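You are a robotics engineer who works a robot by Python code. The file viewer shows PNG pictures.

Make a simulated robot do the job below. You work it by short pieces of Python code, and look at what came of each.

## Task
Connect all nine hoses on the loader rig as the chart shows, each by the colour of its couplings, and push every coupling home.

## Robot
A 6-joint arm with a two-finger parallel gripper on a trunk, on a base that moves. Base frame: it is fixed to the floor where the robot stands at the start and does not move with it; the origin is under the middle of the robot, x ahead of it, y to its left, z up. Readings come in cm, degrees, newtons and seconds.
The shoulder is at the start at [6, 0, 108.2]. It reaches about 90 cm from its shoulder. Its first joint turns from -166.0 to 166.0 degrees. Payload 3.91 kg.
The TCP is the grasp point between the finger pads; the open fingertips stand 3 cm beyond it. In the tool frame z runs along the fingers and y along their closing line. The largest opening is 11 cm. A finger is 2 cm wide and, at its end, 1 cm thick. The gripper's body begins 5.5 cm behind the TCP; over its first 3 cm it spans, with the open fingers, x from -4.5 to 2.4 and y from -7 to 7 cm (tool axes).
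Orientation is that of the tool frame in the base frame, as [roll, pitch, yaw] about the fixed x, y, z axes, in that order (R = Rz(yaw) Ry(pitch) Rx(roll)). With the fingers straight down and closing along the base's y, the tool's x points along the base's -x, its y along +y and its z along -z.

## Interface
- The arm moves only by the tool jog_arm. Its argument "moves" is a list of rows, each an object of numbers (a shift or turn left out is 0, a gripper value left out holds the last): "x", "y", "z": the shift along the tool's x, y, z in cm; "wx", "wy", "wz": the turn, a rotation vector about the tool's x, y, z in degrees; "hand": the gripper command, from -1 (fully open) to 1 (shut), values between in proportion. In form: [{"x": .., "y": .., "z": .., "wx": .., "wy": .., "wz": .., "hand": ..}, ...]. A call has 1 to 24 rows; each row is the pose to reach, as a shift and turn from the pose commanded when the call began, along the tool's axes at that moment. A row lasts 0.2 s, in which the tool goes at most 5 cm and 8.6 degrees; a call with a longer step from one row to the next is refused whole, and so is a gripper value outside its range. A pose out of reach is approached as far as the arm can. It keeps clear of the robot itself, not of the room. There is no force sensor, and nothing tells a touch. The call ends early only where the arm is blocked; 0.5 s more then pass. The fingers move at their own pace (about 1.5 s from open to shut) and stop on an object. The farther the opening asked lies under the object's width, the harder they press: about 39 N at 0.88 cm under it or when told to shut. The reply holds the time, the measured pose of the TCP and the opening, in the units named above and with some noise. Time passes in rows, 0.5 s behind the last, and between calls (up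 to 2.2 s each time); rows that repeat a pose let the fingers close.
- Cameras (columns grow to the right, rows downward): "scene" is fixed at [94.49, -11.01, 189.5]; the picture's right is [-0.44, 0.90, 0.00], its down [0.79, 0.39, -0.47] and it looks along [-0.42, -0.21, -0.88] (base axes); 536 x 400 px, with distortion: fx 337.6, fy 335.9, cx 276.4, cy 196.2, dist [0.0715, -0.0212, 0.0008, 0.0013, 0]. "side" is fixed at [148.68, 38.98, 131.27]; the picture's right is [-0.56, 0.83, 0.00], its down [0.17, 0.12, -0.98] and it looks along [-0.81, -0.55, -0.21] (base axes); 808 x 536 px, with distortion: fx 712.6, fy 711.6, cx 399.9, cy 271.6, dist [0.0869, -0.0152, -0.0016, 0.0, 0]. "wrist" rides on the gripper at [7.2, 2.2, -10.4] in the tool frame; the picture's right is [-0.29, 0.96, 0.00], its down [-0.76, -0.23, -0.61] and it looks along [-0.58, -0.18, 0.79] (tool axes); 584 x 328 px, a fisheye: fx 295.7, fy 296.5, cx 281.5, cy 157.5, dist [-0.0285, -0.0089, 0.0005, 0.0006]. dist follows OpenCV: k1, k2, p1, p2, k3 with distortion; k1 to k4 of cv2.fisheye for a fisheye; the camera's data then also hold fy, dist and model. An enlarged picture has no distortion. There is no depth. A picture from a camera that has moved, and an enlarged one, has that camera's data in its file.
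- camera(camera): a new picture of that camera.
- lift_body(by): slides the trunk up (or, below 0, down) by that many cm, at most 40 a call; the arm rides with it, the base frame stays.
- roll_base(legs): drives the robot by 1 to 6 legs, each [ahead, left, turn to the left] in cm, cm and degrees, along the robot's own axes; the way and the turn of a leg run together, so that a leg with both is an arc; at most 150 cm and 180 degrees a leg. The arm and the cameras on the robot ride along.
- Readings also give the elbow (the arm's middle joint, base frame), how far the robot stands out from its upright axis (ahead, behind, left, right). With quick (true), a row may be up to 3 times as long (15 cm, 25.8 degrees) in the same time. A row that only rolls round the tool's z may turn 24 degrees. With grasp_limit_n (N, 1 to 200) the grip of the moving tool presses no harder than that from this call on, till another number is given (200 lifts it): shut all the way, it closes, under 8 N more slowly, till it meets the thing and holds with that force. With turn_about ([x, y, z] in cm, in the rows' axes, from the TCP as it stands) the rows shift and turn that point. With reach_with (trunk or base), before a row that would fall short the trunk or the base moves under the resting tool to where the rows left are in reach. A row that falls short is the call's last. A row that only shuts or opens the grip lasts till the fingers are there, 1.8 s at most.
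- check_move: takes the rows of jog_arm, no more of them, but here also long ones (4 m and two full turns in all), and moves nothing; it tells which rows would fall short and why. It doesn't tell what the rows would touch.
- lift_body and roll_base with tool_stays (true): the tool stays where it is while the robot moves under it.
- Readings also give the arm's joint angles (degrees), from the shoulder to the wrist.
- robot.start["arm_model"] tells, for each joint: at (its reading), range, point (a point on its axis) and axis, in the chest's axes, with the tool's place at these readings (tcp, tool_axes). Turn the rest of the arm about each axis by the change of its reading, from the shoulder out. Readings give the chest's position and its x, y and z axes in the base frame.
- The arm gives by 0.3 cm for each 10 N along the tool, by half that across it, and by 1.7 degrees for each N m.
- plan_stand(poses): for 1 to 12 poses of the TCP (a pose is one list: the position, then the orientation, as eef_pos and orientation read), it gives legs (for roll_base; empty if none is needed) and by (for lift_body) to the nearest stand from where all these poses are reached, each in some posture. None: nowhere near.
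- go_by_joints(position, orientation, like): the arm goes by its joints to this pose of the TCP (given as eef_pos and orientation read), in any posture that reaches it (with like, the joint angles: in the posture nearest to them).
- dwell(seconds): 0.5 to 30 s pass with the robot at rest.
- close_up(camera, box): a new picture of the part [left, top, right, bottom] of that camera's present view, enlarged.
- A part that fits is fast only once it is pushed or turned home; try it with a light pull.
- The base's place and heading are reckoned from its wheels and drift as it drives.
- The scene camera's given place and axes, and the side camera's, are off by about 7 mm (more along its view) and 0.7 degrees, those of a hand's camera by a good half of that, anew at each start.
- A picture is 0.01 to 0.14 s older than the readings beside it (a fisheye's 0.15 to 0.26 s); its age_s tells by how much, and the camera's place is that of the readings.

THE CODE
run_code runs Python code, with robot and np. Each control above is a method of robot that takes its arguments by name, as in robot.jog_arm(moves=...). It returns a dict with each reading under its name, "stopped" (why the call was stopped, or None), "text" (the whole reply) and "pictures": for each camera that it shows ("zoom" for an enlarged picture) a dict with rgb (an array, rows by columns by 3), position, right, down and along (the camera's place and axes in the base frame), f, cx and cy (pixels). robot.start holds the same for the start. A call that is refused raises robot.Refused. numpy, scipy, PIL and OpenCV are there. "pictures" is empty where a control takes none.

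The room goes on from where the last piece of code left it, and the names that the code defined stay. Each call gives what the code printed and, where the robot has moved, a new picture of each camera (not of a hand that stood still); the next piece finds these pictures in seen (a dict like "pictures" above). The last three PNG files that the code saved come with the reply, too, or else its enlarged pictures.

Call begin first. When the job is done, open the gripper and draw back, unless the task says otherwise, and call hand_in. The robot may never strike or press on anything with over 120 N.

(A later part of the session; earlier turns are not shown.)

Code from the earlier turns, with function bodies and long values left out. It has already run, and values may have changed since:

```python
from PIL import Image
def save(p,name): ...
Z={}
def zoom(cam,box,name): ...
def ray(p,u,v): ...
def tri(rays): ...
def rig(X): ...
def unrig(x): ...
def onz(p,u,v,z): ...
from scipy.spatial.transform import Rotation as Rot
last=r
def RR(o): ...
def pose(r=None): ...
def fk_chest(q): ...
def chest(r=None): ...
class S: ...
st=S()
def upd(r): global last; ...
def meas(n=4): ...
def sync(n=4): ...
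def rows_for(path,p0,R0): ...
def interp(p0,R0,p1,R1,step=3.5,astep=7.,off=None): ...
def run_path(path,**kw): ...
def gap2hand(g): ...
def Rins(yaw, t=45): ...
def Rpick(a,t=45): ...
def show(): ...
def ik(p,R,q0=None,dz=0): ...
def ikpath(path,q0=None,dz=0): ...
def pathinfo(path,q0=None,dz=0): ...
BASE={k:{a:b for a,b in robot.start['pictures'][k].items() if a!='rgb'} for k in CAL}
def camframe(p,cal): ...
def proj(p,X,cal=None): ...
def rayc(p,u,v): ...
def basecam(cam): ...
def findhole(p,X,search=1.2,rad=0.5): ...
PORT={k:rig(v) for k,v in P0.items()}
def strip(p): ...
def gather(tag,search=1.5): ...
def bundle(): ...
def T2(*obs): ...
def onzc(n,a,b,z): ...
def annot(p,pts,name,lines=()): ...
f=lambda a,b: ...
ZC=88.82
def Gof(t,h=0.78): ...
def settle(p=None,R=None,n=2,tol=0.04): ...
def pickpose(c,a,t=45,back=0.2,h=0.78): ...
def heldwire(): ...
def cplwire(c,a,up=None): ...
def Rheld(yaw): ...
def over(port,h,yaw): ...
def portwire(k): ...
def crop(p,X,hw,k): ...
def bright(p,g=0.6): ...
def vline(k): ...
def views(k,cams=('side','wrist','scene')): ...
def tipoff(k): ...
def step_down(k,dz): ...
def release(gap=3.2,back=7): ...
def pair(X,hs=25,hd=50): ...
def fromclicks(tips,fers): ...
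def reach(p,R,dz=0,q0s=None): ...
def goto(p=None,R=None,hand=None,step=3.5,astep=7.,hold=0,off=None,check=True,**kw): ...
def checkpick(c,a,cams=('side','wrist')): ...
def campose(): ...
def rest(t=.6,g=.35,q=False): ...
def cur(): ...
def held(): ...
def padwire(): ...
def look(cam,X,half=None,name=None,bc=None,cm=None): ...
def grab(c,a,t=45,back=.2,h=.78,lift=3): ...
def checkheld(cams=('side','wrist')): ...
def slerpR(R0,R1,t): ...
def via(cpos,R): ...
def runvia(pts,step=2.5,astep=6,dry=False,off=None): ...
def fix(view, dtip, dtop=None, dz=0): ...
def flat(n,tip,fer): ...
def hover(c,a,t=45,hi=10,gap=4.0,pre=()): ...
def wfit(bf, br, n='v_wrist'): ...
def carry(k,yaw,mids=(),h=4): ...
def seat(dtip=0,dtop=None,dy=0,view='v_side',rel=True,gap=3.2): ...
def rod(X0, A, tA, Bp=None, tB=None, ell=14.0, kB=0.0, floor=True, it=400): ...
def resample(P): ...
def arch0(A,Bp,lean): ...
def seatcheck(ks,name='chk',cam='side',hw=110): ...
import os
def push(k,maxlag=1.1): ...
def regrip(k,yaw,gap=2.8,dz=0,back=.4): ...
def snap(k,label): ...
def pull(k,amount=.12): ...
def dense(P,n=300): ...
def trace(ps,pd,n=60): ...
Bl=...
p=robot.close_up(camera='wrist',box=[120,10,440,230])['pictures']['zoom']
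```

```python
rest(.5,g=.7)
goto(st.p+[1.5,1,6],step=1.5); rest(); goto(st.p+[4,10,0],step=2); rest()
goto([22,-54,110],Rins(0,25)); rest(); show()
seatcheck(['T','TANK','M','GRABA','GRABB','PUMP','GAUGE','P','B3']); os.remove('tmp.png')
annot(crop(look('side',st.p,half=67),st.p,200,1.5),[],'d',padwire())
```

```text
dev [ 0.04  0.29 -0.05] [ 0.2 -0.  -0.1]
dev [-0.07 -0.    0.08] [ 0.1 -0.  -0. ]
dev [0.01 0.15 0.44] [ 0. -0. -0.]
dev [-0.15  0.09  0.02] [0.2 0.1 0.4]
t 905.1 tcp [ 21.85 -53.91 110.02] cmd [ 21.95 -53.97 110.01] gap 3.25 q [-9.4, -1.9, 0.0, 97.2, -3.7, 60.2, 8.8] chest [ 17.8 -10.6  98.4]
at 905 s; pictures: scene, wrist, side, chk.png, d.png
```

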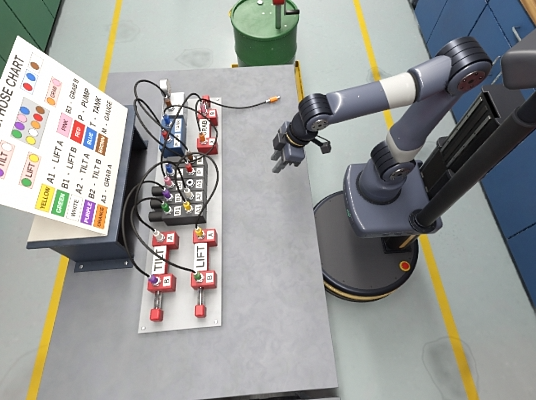

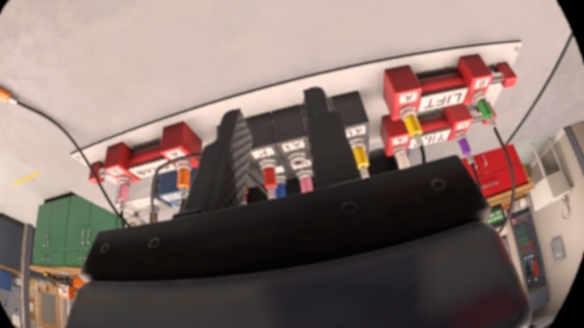

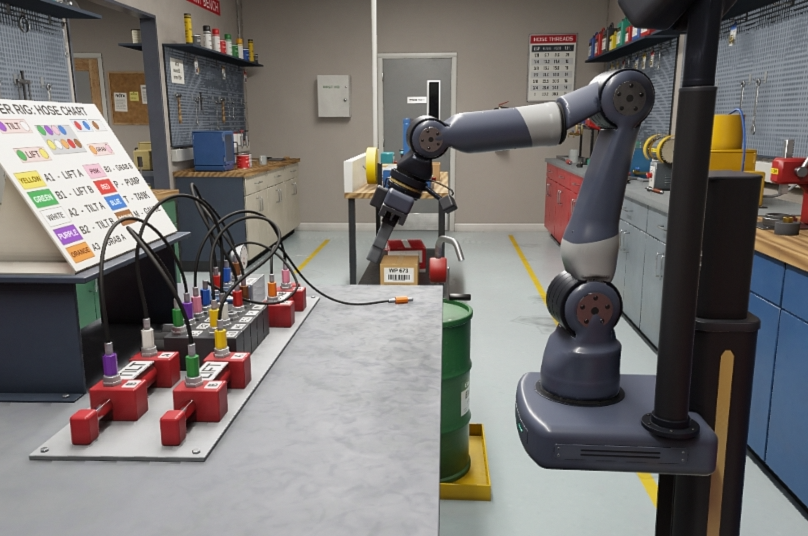

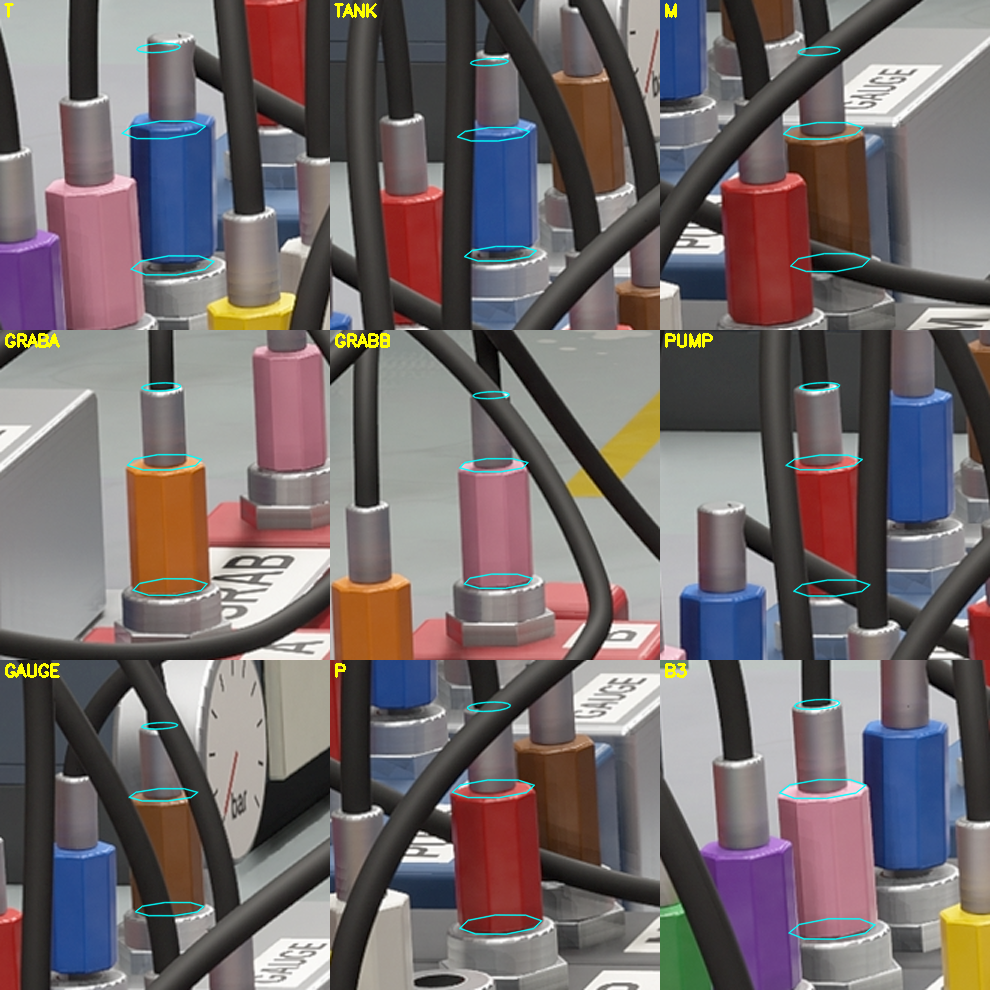

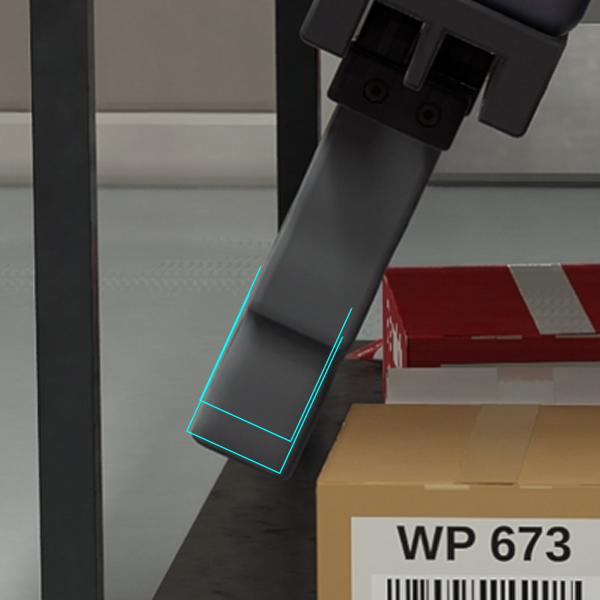

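```python
import inspect
print(pose())
```

```text
(array([ 21.85062223, -53.91414293, 110.02      ]), array([[-0.00763581,  0.99996926,  0.00178297],
       [ 0.90774536,  0.00767947, -0.41945129],
       [-0.41945208, -0.00158437, -0.9077761 ]]))
at 905 s; pictures: none, as the robot has not moved
```

```python
for cam in ['scene','side','wrist']:
    r=robot.camera(camera=cam); Image.fromarray(r['pictures'][cam]['rgb']).resize((r['pictures'][cam]['rgb'].shape[1]*2,r['pictures'][cam]['rgb'].shape[0]*2),Image.LANCZOS).save('o_'+cam+'.png')
```

```text
at 905 s; pictures: o_scene.png, o_side.png, o_wrist.png
```

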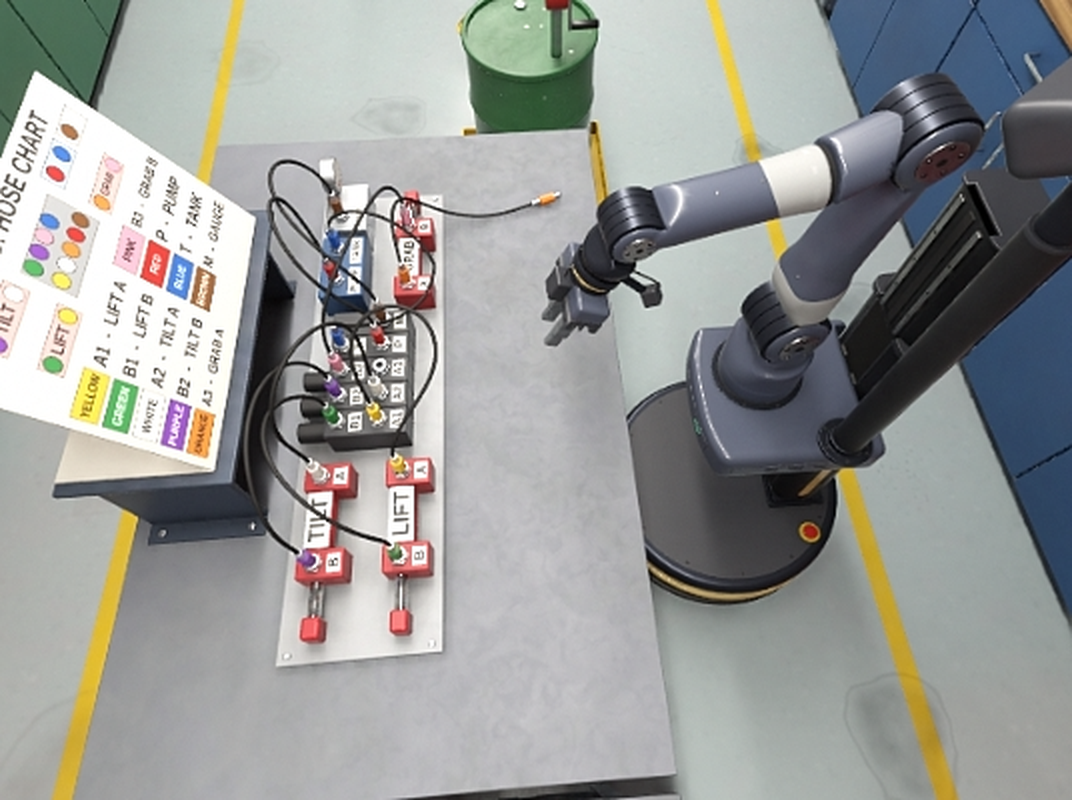

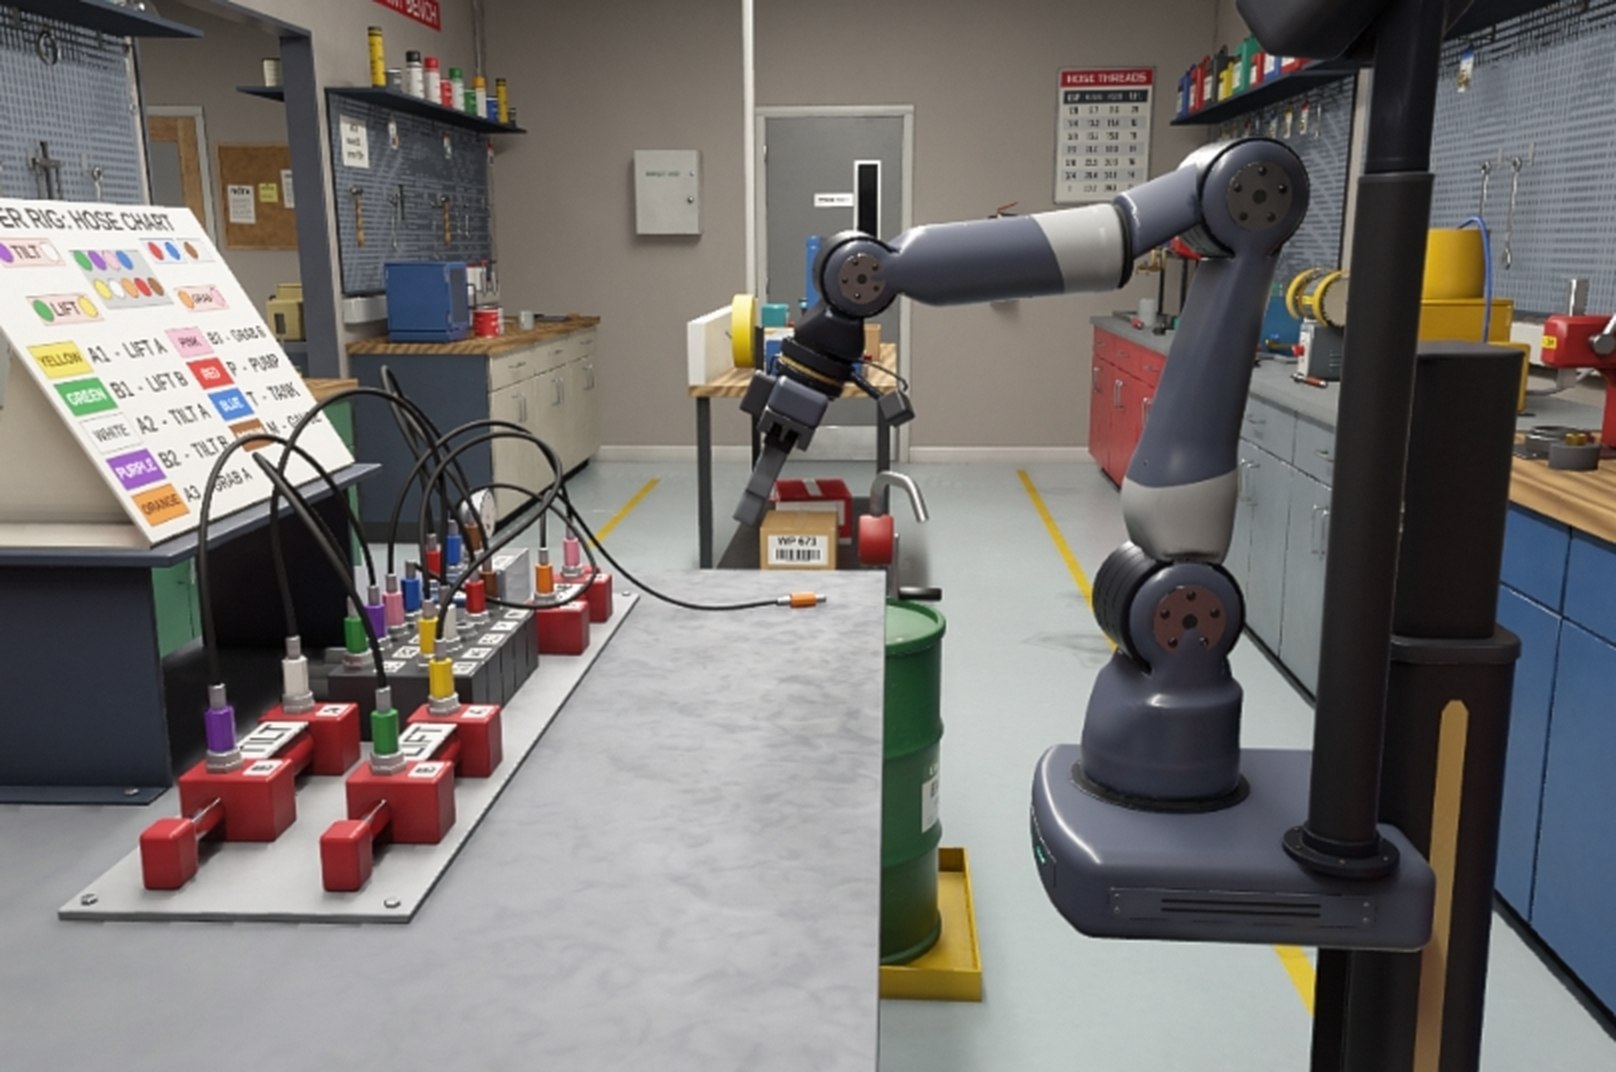

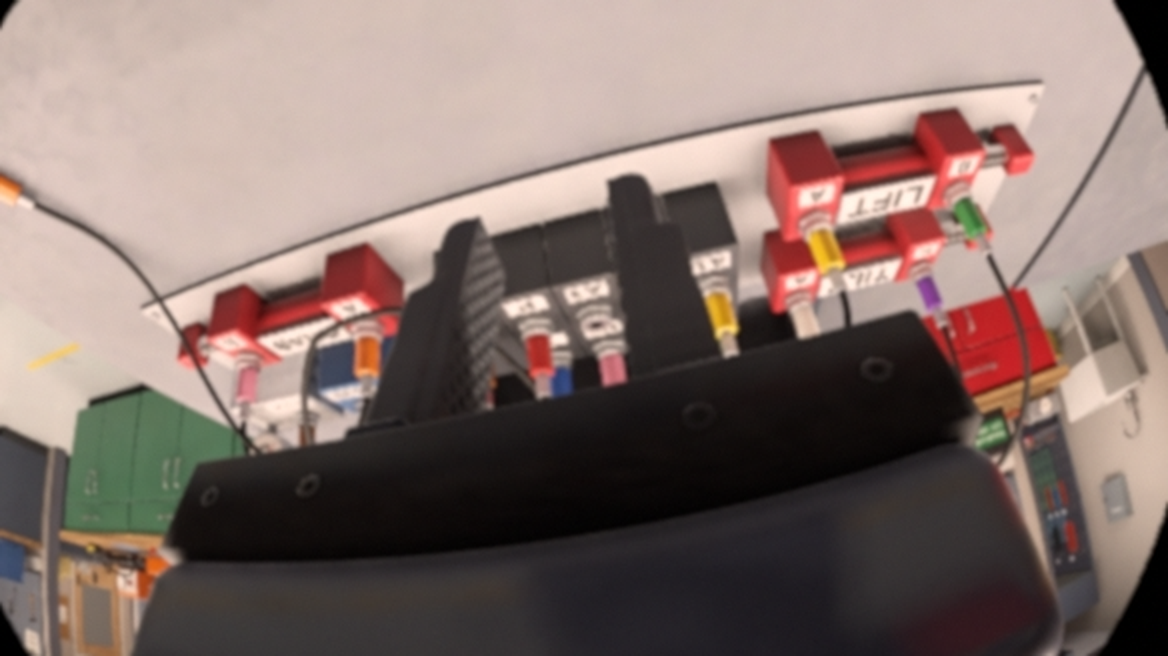

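```python
pair([14,-85,104])
seatcheck(['T','TANK','TILTB']); os.remove('tmp.png')
```

```text
at 905 s; pictures: s.png, d.png, chk.png
```

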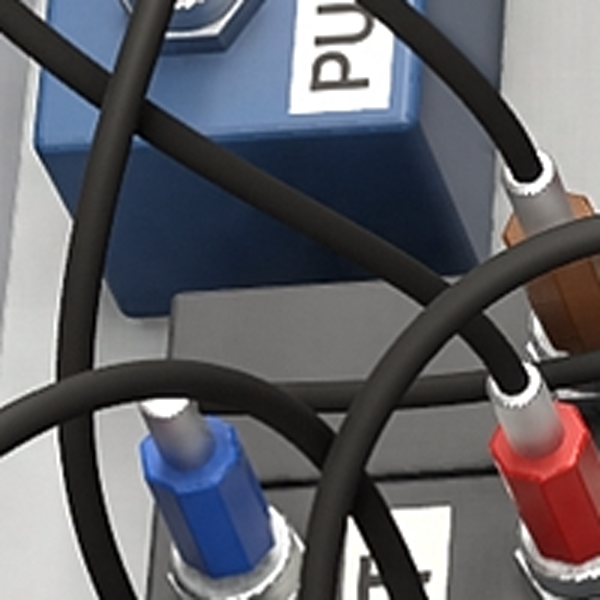

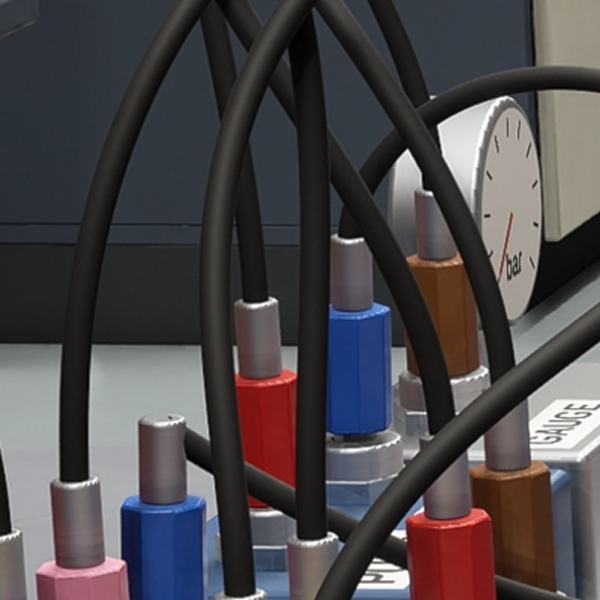

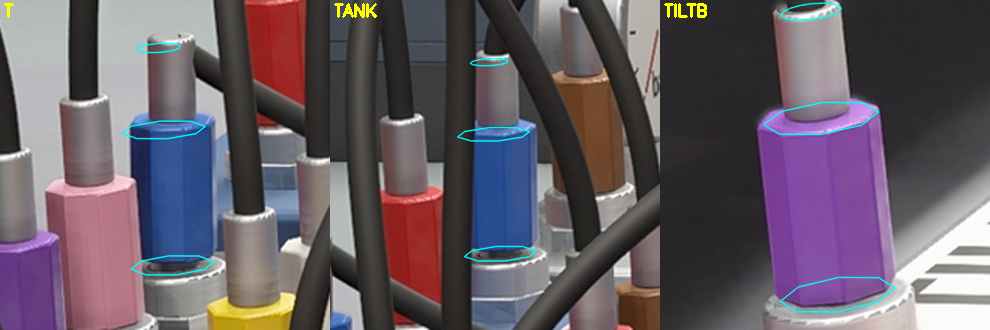

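```python
X=np.array([8,-83,106.])
p=look('scene',X,half=75); Z['s']=p; save(bright(p,.8),'s.png'); print(p['rgb'].shape)
p=look('side',X,half=105); Z['d']=p; save(bright(p,.7),'d.png'); print(p['rgb'].shape)
```

```text
(396, 536, 3)
(539, 808, 3)
at 905 s; pictures: s.png, d.png
```

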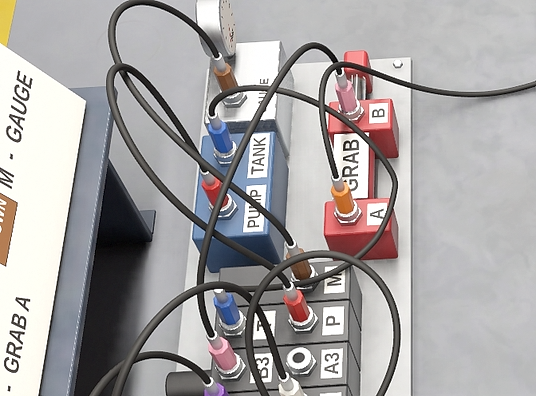

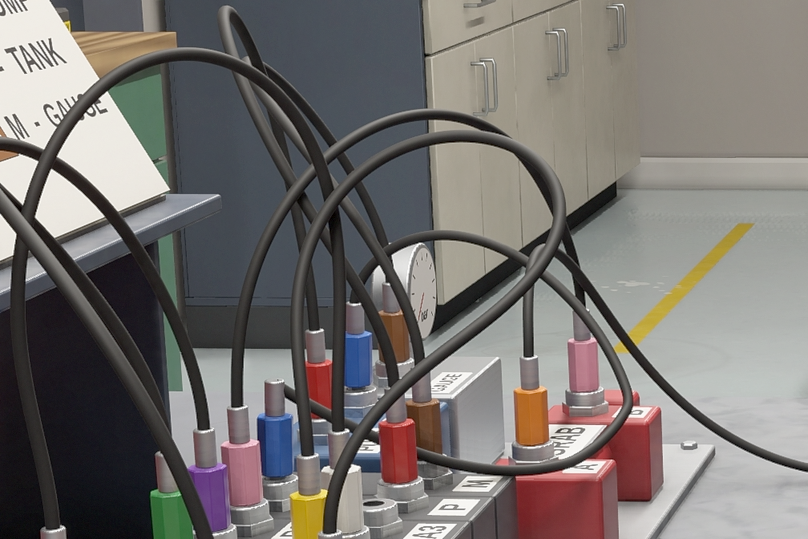

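```python
H={}
H['pink']=trace([(213,333),(203,305),(201,270),(210,225),(232,170),(260,115),(285,68),(305,48),(322,46),(335,57),(340,68)],[(237,407),(238,350),(248,280),(275,215),(320,165),(370,130),(430,115),(490,125),(540,170),(570,240),(581,310)])
H['red']=trace([(288,283),(270,265),(235,243),(190,210),(150,170),(122,125),(112,90),(118,67),(135,72),(160,100),(190,150),(203,172)],[(394,390),(385,340),(360,285),(320,225),(280,160),(250,100),(240,70),(247,62),(265,90),(290,180),(308,270),(315,330)])
H['brown']=trace([(292,243),(270,215),(235,188),(200,160),(160,125),(125,80),(112,40),(122,10),(145,2),(180,15),(205,40),(218,57)],[(421,375),(412,320),(385,265),(345,205),(300,140),(250,90),(228,45),(228,10),(245,30),(270,70),(320,125),(370,210),(392,285)])
H['white']=trace([(283,372),(275,335),(260,302),(235,288),(200,290),(160,315),(130,355),(118,396)],[(339,430),(338,300),(335,220),(318,150),(280,90),(220,58),(150,58),(90,95)])
H['yellow']=trace([(280,412),(270,396),(255,350),(252,310),(270,272),(305,255),(350,260),(385,290),(397,335),(385,396)],[(308,455),(298,370),(300,280),(325,210),(375,160),(440,137),(510,145),(550,185),(555,235),(520,290),(450,350)])
H['blue']=trace([(213,113),(217,97),(240,89),(280,92),(330,112),(375,150),(394,185),(388,225),(360,260),(320,278),(270,286),(228,288)],[(355,303),(362,275),(390,245),(430,235),(480,243),(540,275),(595,330),(625,390),(620,425),(580,455),(520,470),(450,462),(380,440),(320,412),(287,392)])
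H['orange']=trace([(338,178),(328,150),(323,110),(330,75),(350,65),(390,75),(440,90),(490,94),(536,88)],[(530,357),(528,300),(530,265),(545,248),(570,265),(610,325),(660,385),(730,435),(808,462)])
np.set_printoptions(linewidth=200,suppress=True)
for k,v in H.items(): print(k,[tuple(x) for x in v[::6].round(1).tolist()])
def boxw(b,p,R):
    (x0,x1),(y0,y1),(z0,z1)=b; c=lambda x,y,z:p+R@np.array([x,y,z])
    L=[[c(x0,y0,z),c(x1,y0,z),c(x1,y1,z),c(x0,y1,z),c(x0,y0,z)] for z in(z0,z1)]
    return L+[[c(x,y,z0),c(x,y,z1)] for x in(x0,x1) for y in(y0,y1)]
p_,R_=cur()
X=p_-6*R_[:,2]
ps=bright(look('side',X,half=110),.6); annot(ps,[],'g1',boxw([(-2.4,2.4),(-5.8,5.8),(-11,-5.5)],p_,R_)+padwire())
ps=bright(look('scene',X,half=50),.6); annot(ps,[],'g2',boxw([(-2.4,2.4),(-5.8,5.8),(-11,-5.5)],p_,R_)+padwire())
```

```text
pink [(18.1, -88.6, 101.6), (19.2, -87.9, 105.1), (18.9, -87.2, 108.3), (16.9, -86.5, 110.4), (14.4, -85.7, 111.7), (12.2, -84.2, 113.2), (9.5, -82.8, 113.8), (6.2, -81.8, 113.7), (2.1, -80.6, 113.1), (-2.9, -79.5, 111.4), (-7.8, -78.4, 107.7), (-11.0, -77.9, 103.4), (-12.3, -77.8, 99.8)]
red [(13.3, -82.3, 101.4), (14.0, -82.9, 104.7), (14.3, -84.2, 107.7), (14.0, -86.0, 110.4), (13.6, -87.5, 113.1), (12.1, -89.2, 115.4), (8.7, -90.9, 116.1), (3.9, -92.6, 115.6), (0.7, -92.0, 114.9), (-0.6, -91.6, 110.9), (1.1, -90.5, 108.0), (1.8, -89.8, 104.5)]
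brown [(8.9, -82.1, 101.2), (9.2, -82.8, 105.1), (8.6, -84.9, 108.4), (7.6, -87.0, 111.0), (6.4, -89.2, 113.4), (3.7, -91.4, 114.4), (0.5, -93.3, 115.6), (2.3, -92.3, 118.1), (-6.0, -93.7, 114.9), (-11.2, -92.5, 111.0), (-13.2, -91.0, 106.9), (-14.0, -90.0, 102.5)]
white [(22.4, -82.4, 100.9), (19.1, -83.3, 100.1), (15.6, -84.4, 99.2), (15.9, -84.4, 101.7), (17.7, -83.7, 105.0), (19.9, -82.8, 108.2), (21.6, -82.3, 111.2), (22.8, -82.5, 114.0), (24.2, -83.1, 116.5), (25.8, -84.5, 118.3), (27.3, -85.7, 119.1), (29.0, -87.1, 119.3), (30.6, -88.2, 119.0), (32.2, -89.0, 118.2)]
yellow [(26.0, -82.9, 100.6), (24.1, -83.6, 103.6), (26.4, -82.6, 107.6), (27.2, -81.7, 111.0), (24.0, -82.2, 111.5), (21.7, -80.8, 113.3), (20.6, -78.3, 114.4), (20.8, -75.0, 114.5), (22.0, -72.6, 113.5), (23.6, -71.4, 111.1), (26.9, -71.1, 110.6), (29.6, -71.8, 109.2), (29.6, -73.5, 107.0)]
blue [(-5.5, -89.3, 102.3), (-5.3, -86.1, 105.4), (-4.5, -82.0, 105.3), (-3.8, -78.2, 103.3), (-2.0, -75.3, 101.0), (0.6, -73.1, 98.4), (4.1, -73.6, 95.9), (7.8, -76.6, 95.3), (10.2, -80.2, 96.2), (11.7, -83.5, 97.8), (13.0, -86.9, 99.9)]
orange [(2.1, -77.7, 100.5), (3.1, -77.6, 103.3), (0.5, -78.1, 104.5), (-3.0, -78.2, 105.1), (-8.2, -77.8, 103.4), (-12.1, -77.0, 100.3), (-14.7, -76.0, 97.5), (-16.4, -74.7, 94.8), (-16.6, -72.4, 92.8), (-17.1, -70.3, 91.1), (-17.2, -67.6, 89.9), (-16.8, -64.7, 89.4), (-15.7, -62.8, 90.0)]
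at 905 s; pictures: g1.png, g2.png
```

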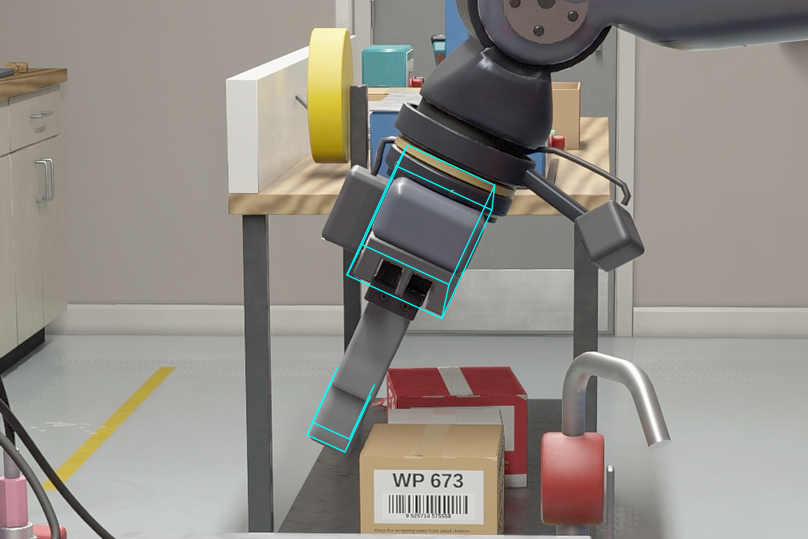

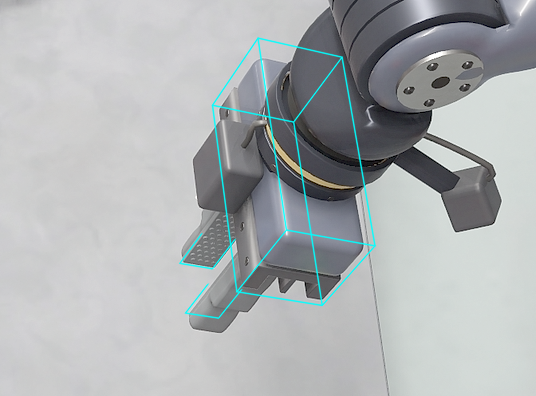

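```python
from scipy.interpolate import splprep, splev
def sp(P,n=120):
    P=np.array(P,float); tck,u=splprep(P.T,s=0,k=3); return np.array(splev(np.linspace(0,1,n),tck)).T
HM=dict(
pink=sp([(18.58,-88.55,101.2),(18.4,-88.2,105),(17.4,-87.3,108.3),(15,-85.7,111.3),(12,-84.2,113),(6,-81.8,113.7),(2,-80.6,113),(-3,-79.5,111.2),(-7.8,-78.4,107.5),(-11,-77.9,103),(-11.6,-77.8,100)]),
red=sp([(14.13,-82,101.2),(14,-82.7,104.7),(13.7,-84.2,107.7),(13.3,-86,110.4),(12.5,-87.7,113),(11,-89.4,115.2),(8,-91.2,116.3),(4,-92.4,115.3),(1.5,-92,112),(.7,-91,108),(.4,-90.2,104),(.38,-90.05,101.2)]),
brown=sp([(9.56,-81.9,101.2),(9.3,-82.8,105.1),(8.6,-84.9,108.4),(7.6,-87,111),(6.2,-89.2,113.6),(3.7,-91.6,115.8),(-.5,-93.6,116.8),(-6,-93.9,115.2),(-11.2,-92.5,111),(-13.2,-91,106.9),(-13.9,-89.7,101.2)]),
white=sp([(23.34,-82.23,101.2),(23.2,-82.2,106),(23.1,-82.3,111),(23.4,-82.6,114),(24.2,-83.1,116.5),(25.8,-84.5,118.3),(29,-87,119.3),(32.2,-89,118.2),(35,-91,112),(36,-91,100)]),
yellow=sp([(27.94,-82.35,101.2),(27.5,-82.6,104),(26.2,-82.6,108),(24,-82,111.5),(21.7,-80.8,113.3),(20.6,-78.3,114.4),(20.8,-75,114.5),(22,-72.6,113.5),(24,-71.3,112.3),(27,-71.1,110.6),(30,-72,109),(33.5,-75,106),(36,-78,102.5),(36.3,-79,100)]),
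blue=sp([(-6.2,-89.9,101.4),(-5.9,-88.8,103.8),(-5.3,-86.1,105.4),(-4.5,-82,105.3),(-3.8,-78.2,103.3),(-2,-75.3,101),(.6,-73.1,98.4),(4.1,-73.6,95.9),(7.8,-76.6,95.3),(10.2,-80.2,96.2),(11.7,-83.5,97.8),(13.3,-87.5,100.6)]),
orange=sp([(1.39,-78.1,100),(1,-78,102.7),(-.7,-78.1,104.6),(-3.5,-78.2,105.1),(-8.2,-77.8,103.4),(-12.1,-77,100.3),(-14.7,-76,97.5),(-16.4,-74.7,94.8),(-17.2,-72.4,92.5),(-18,-67.6,89.9),(-18.5,-62.8,89)]))
for n in 'sd': annot(bright(Z[n],.7),[],n+'_h',list(HM.values()))
def gboxes(gap):
    g=gap/2; Bx=[[(-2.4,2.4),(-5.8,5.8),(-10,-5.5)],[(-4.5,-2.4),(-2.3,2.3),(-10.5,-6)],[(-3.6,3.6),(-3.6,3.6),(-22,-10)],[(3,8),(-.5,3),(-13.5,-11.5)],[(6.5,10),(.3,4),(-13.5,-9.7)]]
    for s in(-1,1):
        Bx+=[[(-1,1),sorted((s*g,s*(g+1))),(0,3)],[(-1.15,1.15),sorted((s*g,s*(g+1.7))),(-4.3,0)],[(-1.3,1.3),sorted((s*g,s*(g+2.2))),(-5.5,-4.3)]]
    return np.array(Bx,float)
def sdf(P,p,R,gap):
    Q=(P-p)@R; Bx=gboxes(gap); c=Bx.mean(2); h=(Bx[:,:,1]-Bx[:,:,0])/2
    d=np.abs(Q[:,None,:]-c)-h; return (np.linalg.norm(np.maximum(d,0),axis=2)+np.minimum(d.max(2),0)).min(1)
def clear(p,R,gap,skip=(),sweep=(0,2,4,6,9,12)):
    out={}
    for s in sweep:
        q=p-R[:,2]*s
        for k,P in HM.items():
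            if k not in skip: out[k]=min(out.get(k,99),sdf(P,q,R,gap).min()-.3)
        for k,P in PORT.items():
            if k in skip: continue
            if k=='A3' and 'A3in' not in skip: d=sdf(P[None]+[0,0,-1],q,R,gap).min()-1.3
            else: d=min(sdf(P+np.outer(np.arange(-1,3.1,1),[0,0,1]),q,R,gap).min()-.87,sdf(P+np.outer([3.5,4,4.5],[0,0,1]),q,R,gap).min()-.45)
            out[k]=min(out.get(k,99),d)
    return out
def Rr(yaw,t,roll): return Rins(yaw,t)@Rot.from_euler('z',roll,degrees=True).as_matrix()
def lowpt(R):
    # lowest spot of the shut fingertips (tool axes)
    dn=R.T@[0,0,-1.]; return np.array([np.clip(dn[0]*5,-1,1),np.clip(dn[1]*5,-1,1),3 if dn[2]>.15 else 2.3])
res=[]
top=PORT['T']+[0,0,4.8]
for yaw in range(-70,71,5):
    for t in range(0,91,10):
        for roll in(0,45,90,135,180,-135,-90,-45):
            R=Rr(yaw,t,roll); p=top-R@lowpt(R); c=clear(p,R,0,('T','blue'))
            res.append((round(min(c.values()),2),yaw,t,roll,{k:round(v,1) for k,v in c.items() if v<.8}))
res.sort(key=lambda r:-r[0])
for r in res[:25]: print(r)
```

```text
(np.float64(0.48), -20, 80, -90, {'red': np.float64(0.5), 'P': np.float64(0.7)})
(np.float64(0.3), 20, 80, 90, {'red': np.float64(0.5), 'brown': np.float64(0.3), 'M': np.float64(0.3)})
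(np.float64(0.25), 20, 70, 90, {'red': np.float64(0.3), 'brown': np.float64(0.4)})
(np.float64(0.04), 15, 80, 90, {'red': np.float64(0.0), 'brown': np.float64(0.7), 'M': np.float64(0.6), 'P': np.float64(0.5)})
(np.float64(0.01), -15, 80, -90, {'red': np.float64(0.0), 'P': np.float64(0.3)})
(np.float64(-0.01), -15, 70, -90, {'red': np.float64(-0.0), 'yellow': np.float64(0.4)})
(np.float64(-0.02), 20, 60, 90, {'pink': np.float64(0.4), 'red': np.float64(-0.0), 'brown': np.float64(0.3)})
(np.float64(-0.02), 20, 60, -90, {'pink': np.float64(0.4), 'red': np.float64(-0.0), 'brown': np.float64(0.3)})
(np.float64(-0.03), -20, 80, 0, {'red': np.float64(-0.0), 'white': np.float64(0.4), 'A2': np.float64(0.6)})
(np.float64(-0.03), -20, 80, 180, {'red': np.float64(-0.0), 'white': np.float64(0.4), 'A2': np.float64(0.6)})
(np.float64(-0.06), 25, 60, 90, {'pink': np.float64(0.1), 'red': np.float64(0.4), 'brown': np.float64(-0.1)})
(np.float64(-0.06), 25, 60, -90, {'pink': np.float64(0.1), 'red': np.float64(0.4), 'brown': np.float64(-0.1)})
(np.float64(-0.07), -25, 80, -90, {'yellow': np.float64(-0.1)})
(np.float64(-0.07), -20, 90, 0, {'red': np.float64(0.0), 'white': np.float64(0.5), 'P': np.float64(-0.1), 'A2': np.float64(0.1)})
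(np.float64(-0.07), -20, 90, 180, {'red': np.float64(0.0), 'white': np.float64(0.5), 'P': np.float64(-0.1), 'A2': np.float64(0.1)})
(np.float64(-0.13), -15, 90, 90, {'red': np.float64(0.0), 'P': np.float64(-0.1), 'A3': np.float64(-0.0)})
(np.float64(-0.13), -15, 90, -90, {'red': np.float64(0.0), 'P': np.float64(-0.1), 'A3': np.float64(-0.0)})
(np.float64(-0.14), 15, 70, 90, {'red': np.float64(-0.1), 'brown': np.float64(0.7)})
(np.float64(-0.18), -25, 80, -45, {'red': np.float64(0.2), 'white': np.float64(-0.2), 'A2': np.float64(0.3)})
(np.float64(-0.18), 20, 70, 135, {'red': np.float64(-0.2), 'brown': np.float64(-0.1)})
(np.float64(-0.18), 20, 70, -45, {'red': np.float64(-0.2), 'brown': np.float64(-0.1)})
(np.float64(-0.21), -20, 80, -45, {'red': np.float64(-0.2), 'white': np.float64(0.6), 'A2': np.float64(0.8)})
(np.float64(-0.23), -20, 90, -45, {'red': np.float64(-0.2), 'A3': np.float64(0.2), 'A2': np.float64(0.3)})
(np.float64(-0.24), 25, 70, 90, {'red': np.float64(0.7), 'brown': np.float64(-0.2)})
(np.float64(-0.26), -20, 90, 90, {'red': np.float64(0.5), 'P': np.float64(0.2), 'A3': np.float64(-0.3)})
at 905 s; pictures: s_h.png, d_h.png
```

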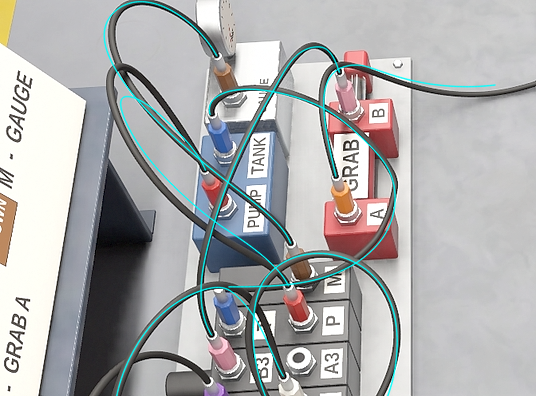

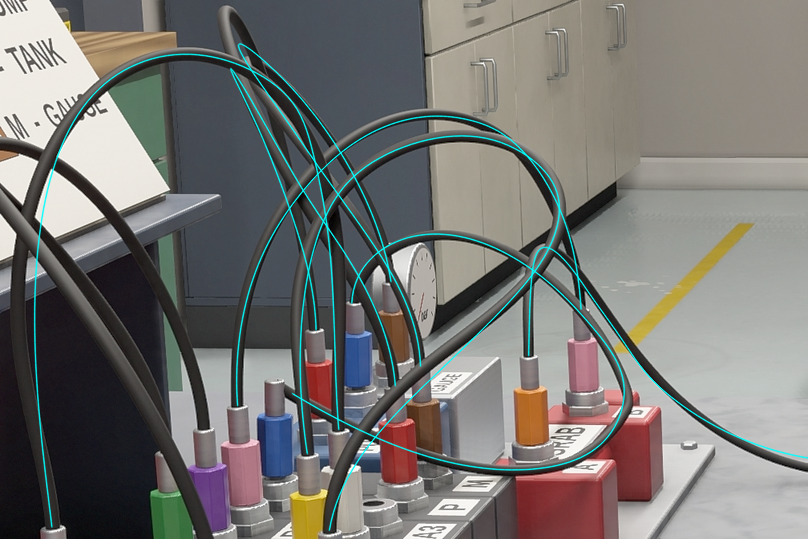

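```python
for t in(60,65,70,75,80):
    for yaw in(-30,-25,-20,-15):
        R=Rr(yaw,t,0); p=top-R@np.array([1,0,2.8]); c=clear(p,R,0,('T','blue'))
        print(t,yaw,{k:round(float(v),1) for k,v in c.items() if v<1},reach(p,R)[:2] if yaw==-20 else '')
res=[]
for yaw in range(-70,71,5):
    for t in range(10,91,10):
        R=Rr(yaw,t,0)
        for nm,p,gap in [('oct',PORT['TANK']+[0,0,1.9]-R@(Gof(t)),2.8),('fer',PORT['TANK']+[0,0,3.1]-R@np.array([1,0,3.]),2.0)]:
            c=clear(p,R,gap,('TANK',))
            res.append((round(float(min(c.values())),2),nm,yaw,t,{k:round(float(v),1) for k,v in c.items() if v<.8}))
res.sort(key=lambda r:-r[0])
for r in res[:25]: print(r)
```

```text
60 -30 {'red': 0.6, 'white': -1.3, 'yellow': -3.4} 
60 -25 {'red': 0.2, 'white': -0.5, 'yellow': -3.2} 
60 -20 {'red': -0.2, 'white': 0.3, 'yellow': -2.1} [([-5.0, 43.0, 0.0, 66.0, -57.0, 24.0, 67.0], True), ([-5.0, 43.0, 0.0, 66.0, 123.0, -24.0, -113.0], True)]
60 -15 {'red': -0.6, 'yellow': -1.7} 
65 -30 {'red': 0.7, 'white': -1.3, 'yellow': -3.5} 
65 -25 {'red': 0.3, 'white': -0.5, 'yellow': -2.5} 
65 -20 {'red': -0.1, 'white': 0.3, 'yellow': -2.2} [([-5.0, 43.0, 0.0, 69.0, -77.0, 22.0, 87.0], True), ([-5.0, 43.0, 0.0, 69.0, 103.0, -22.0, -93.0], True)]
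65 -15 {'red': -0.6, 'yellow': -1.2} 
70 -30 {'red': 0.8, 'white': -1.3, 'yellow': -2.4} 
70 -25 {'red': 0.4, 'white': -0.5, 'yellow': -1.8} 
70 -20 {'red': -0.1, 'white': 0.4, 'yellow': -1.0} [([-6.0, 43.0, 0.0, 72.0, -98.0, 23.0, 108.0], True), ([-6.0, 43.0, 0.0, 72.0, 82.0, -23.0, -72.0], True)]
70 -15 {'red': -0.5, 'yellow': -0.2} 
75 -30 {'red': 0.8, 'white': -1.2, 'yellow': -1.3} 
75 -25 {'red': 0.4, 'white': -0.4, 'yellow': -0.6, 'A2': 0.9} 
75 -20 {'red': -0.1, 'white': 0.4, 'yellow': 0.2} [([-6.0, 44.0, 0.0, 75.0, -116.0, 26.0, 125.0], True), ([-6.0, 44.0, 0.0, 75.0, 64.0, -26.0, -55.0], True)]
75 -15 {'red': -0.5} 
80 -30 {'red': 0.9, 'white': -1.2, 'yellow': -0.1, 'A2': 0.2} 
80 -25 {'red': 0.4, 'white': -0.4, 'yellow': 1.0, 'A2': 0.1} 
80 -20 {'red': -0.0, 'white': 0.4, 'P': 0.8, 'A2': 0.6} [([-6.0, 45.0, 0.0, 77.0, -128.0, 31.0, 137.0], True), ([-6.0, 45.0, 0.0, 77.0, 52.0, -31.0, -43.0], True)]
80 -15 {'red': -0.5, 'P': 0.8} 
(0.67, 'fer', 55, 80, {'pink': 0.7, 'blue': 0.7, 'GRABB': 0.7})
(0.64, 'fer', 55, 70, {'blue': 0.6})
(0.3, 'fer', 50, 60, {'pink': 0.3, 'brown': 0.6, 'blue': 0.6})
(0.27, 'fer', 60, 70, {'brown': 0.3, 'blue': 0.6, 'GAUGE': 0.5})
(0.17, 'fer', 55, 90, {'pink': 0.7, 'blue': 0.7, 'orange': 0.5, 'GAUGE': 0.5, 'GRABB': 0.2})
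(0.17, 'fer', 60, 80, {'brown': 0.3, 'blue': 0.7, 'GAUGE': 0.2})
(0.15, 'fer', 55, 60, {'brown': 0.1, 'blue': 0.6})
(0.13, 'fer', 45, 50, {'pink': 0.2, 'brown': 0.1, 'blue': 0.4})
(0.03, 'fer', -35, 10, {'pink': 0.1, 'red': 0.2, 'brown': 0.0, 'blue': 0.3})
(-0.12, 'fer', 50, 70, {'pink': -0.1, 'blue': 0.6, 'orange': 0.7})
(-0.15, 'fer', 60, 90, {'brown': 0.4, 'blue': 0.7, 'GAUGE': -0.2})
(-0.19, 'oct', 55, 70, {'pink': 0.7, 'brown': 0.1, 'GAUGE': -0.2, 'GRABB': 0.5})
(-0.21, 'fer', -30, 10, {'pink': -0.2, 'red': 0.4, 'brown': 0.2, 'blue': 0.4})
(-0.21, 'oct', 55, 80, {'pink': 0.7, 'brown': 0.6, 'orange': 0.4, 'GAUGE': -0.2, 'GRABB': 0.2})
(-0.21, 'oct', 55, 90, {'pink': 0.8, 'orange': 0.3, 'GAUGE': -0.2, 'GRABB': 0.2})
(-0.22, 'fer', -40, 10, {'pink': 0.5, 'red': 0.3, 'brown': -0.2, 'blue': 0.2})
(-0.22, 'oct', 50, 60, {'pink': -0.2, 'brown': -0.1, 'orange': 0.5, 'GAUGE': 0.6})
(-0.22, 'fer', 60, 60, {'brown': -0.2, 'blue': 0.6})
(-0.24, 'fer', 50, 50, {'brown': -0.2, 'blue': 0.4})
(-0.26, 'fer', 40, 40, {'pink': 0.5, 'brown': -0.1, 'blue': -0.3})
(-0.3, 'fer', 50, 80, {'pink': -0.3, 'blue': 0.7, 'orange': -0.0, 'GRABB': 0.1})
(-0.34, 'fer', 65, 70, {'brown': -0.3, 'blue': 0.6, 'GAUGE': 0.4})
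(-0.35, 'fer', 65, 80, {'brown': -0.3, 'blue': 0.7, 'GAUGE': -0.3})
(-0.36, 'fer', 10, 10, {'pink': -0.3, 'red': 0.7, 'brown': -0.4, 'blue': 0.2})
(-0.38, 'fer', 45, 40, {'brown': -0.4, 'blue': -0.1})
at 905 s; pictures: none, as the robot has not moved
```

```python
RT=Rins(-21,77); top=PORT['T']+[0.05,.2,5.05]; CP=np.array([1,0,2.8])
pT=top-RT@CP+[0,0,.8]
goto(hand=1.0,hold=2)
pre=pT-RT[:,2]*17
print(pre.round(1))
runvia([(pre,RT)],step=3,astep=5); rest(g=.6)
goto(pT-RT[:,2]*9,RT,step=2); rest(); show()
def tipwire():
    p,R=cur(); return boxw([(-1,1),(-1,1),(0,3)],p,R)
def lookT(k,X,extra=()):
    for cam,half in(('side',67),('scene',45),('wrist',60)):
        p=look(cam,X,half=half)
        if cam=='scene': p=crop(p,X,150,2)
        if cam=='side': p=crop(p,X,200,1.5)
        p=bright(p,.75); Z['v_'+cam]=p
        annot(p,[],'v_'+cam,(tipwire() if last['finger_gap']<.3 else padwire())+[w for i,w in enumerate(cplwire(PORT[k]+[0,0,1.5],[0,0,-1.],[1.,0,0])) if i!=2]+list(extra))
lookT('T',top+[1,3,-1])
```

```text
[ 20.9 -70.4 107.7]
{'ok': np.True_, 'minJ6': np.float64(27.7), 'maxdq': np.float64(15.4), 'err': np.float64(0.0), 'qend': array([ -18.,   21.,    0.,  102., -112.,   40.,  128.]), 'qmin': array([ -18.,   -1.,    0.,   98., -112.,   28.,   13.]), 'qmax': array([-11.,  21.,   0., 104.,  -7.,  55., 128.])}
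dev [-0.15 -0.2  -0.22] [ 0.1  0.  -0.4]
dev [-0.04  0.06  0.2 ] [-0.2  0.   0.2]
t 912.6 tcp [ 18.03 -77.65 106.06] cmd [ 18.05 -77.68 105.93] gap 0.0 q [-11.4, 31.1, 0.0, 91.4, -117.8, 34.3, 130.2] chest [ 17.8 -10.7  98.4]
at 913 s; pictures: scene, wrist, side, v_side.png, v_scene.png, v_wrist.png
```

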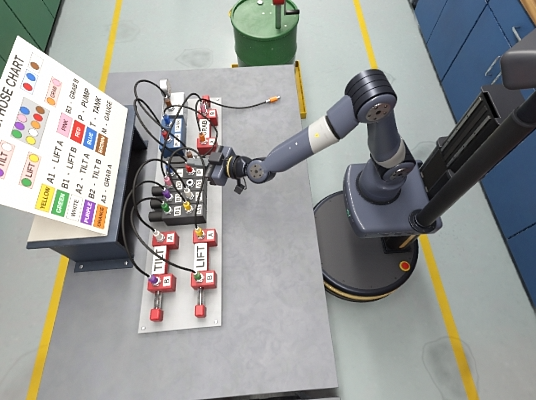

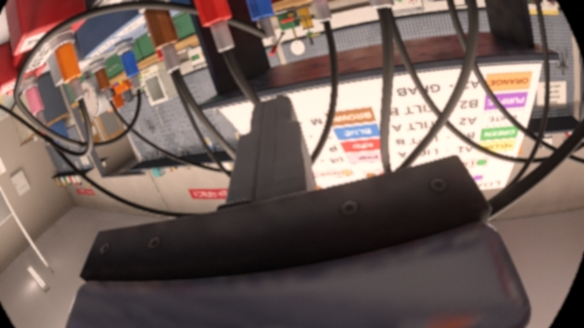

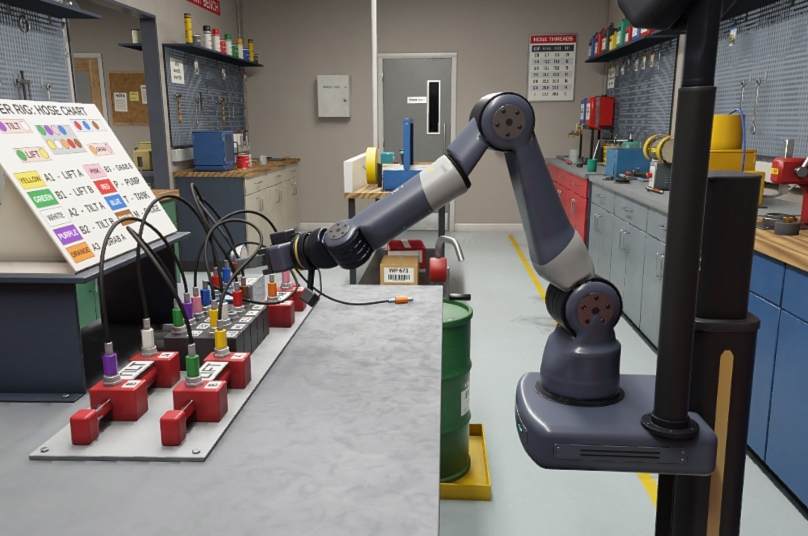

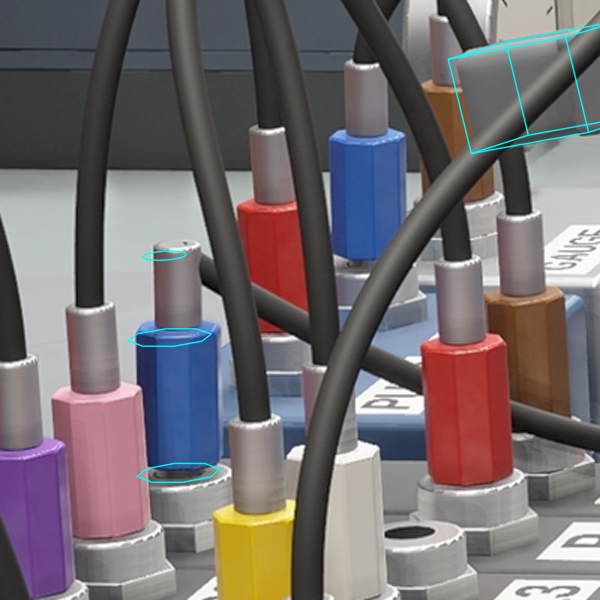

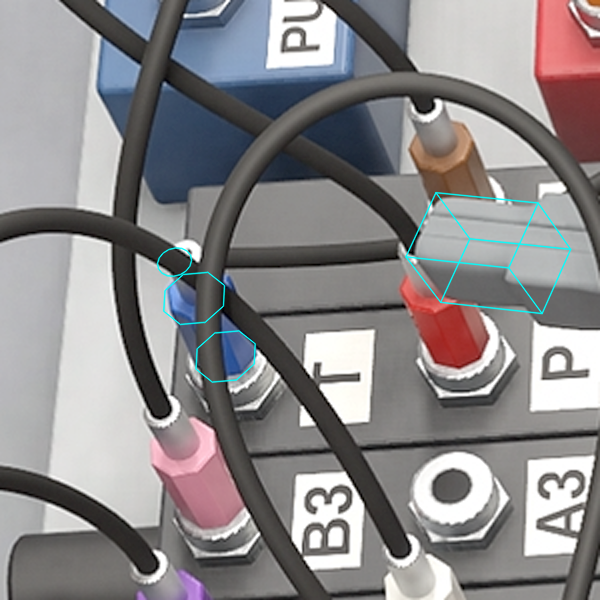

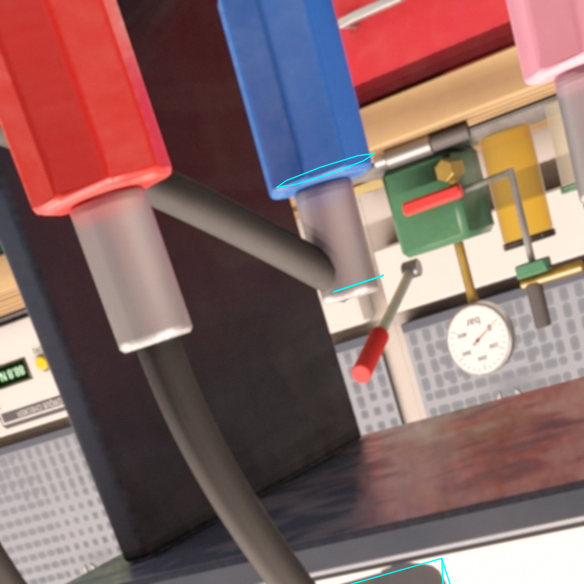

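```python
X=np.array([22,-78,107.])
p=look('scene',X,half=60); Z['s']=p; save(bright(p,.7),'s.png')
p=look('side',X,half=105); Z['d']=p; save(bright(p,.6),'d.png')
```

```text
at 913 s; pictures: s.png, d.png
```

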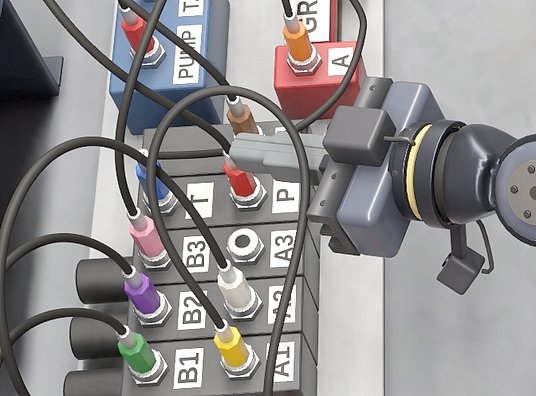

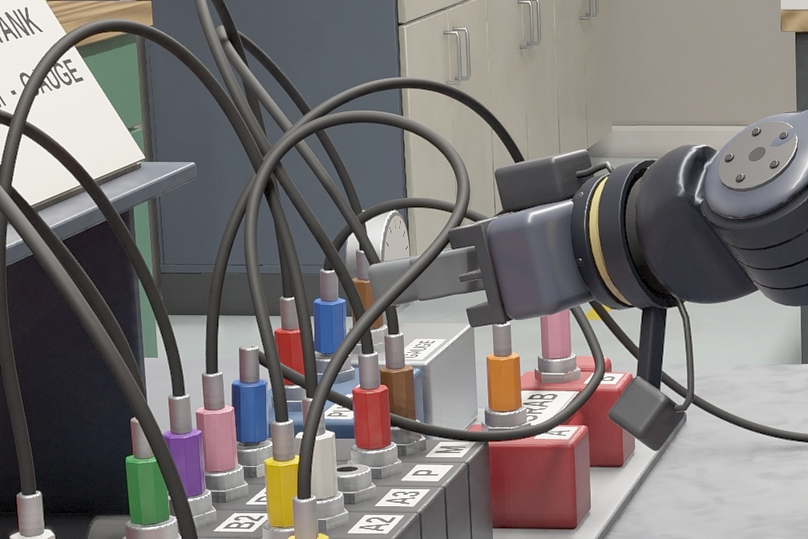

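```python
d=RT[:,2].copy(); d[2]=0; d/=np.linalg.norm(d)
top=PORT['T']+[-.05,.25,5.05]; pT=top-RT@CP+[0,0,.6]
goto(st.p-d*6,step=2); goto(pT-d*14,RT,step=2); rest(); goto(pT-d*8,RT,step=1.5); rest(); show()
X=np.array([22,-78,107.])
p=look('scene',X,half=60); Z['s']=p; save(bright(p,.7),'s.png')
p=look('side',X,half=105); Z['d']=p; save(bright(p,.6),'d.png')
```

```text
dev [-0.1   0.18 -0.11] [ 0.3 -0.1  0.3]
dev [-0.14  0.16  0.14] [-0.  -0.  -0.3]
t 917.2 tcp [ 17.56 -78.21 103.77] cmd [ 17.64 -78.32 103.68] gap 0.0 q [-11.0, 34.1, 0.0, 91.1, -120.9, 35.7, 134.1] chest [ 17.7 -10.7  98.5]
at 917 s; pictures: scene, wrist, side, s.png, d.png
```

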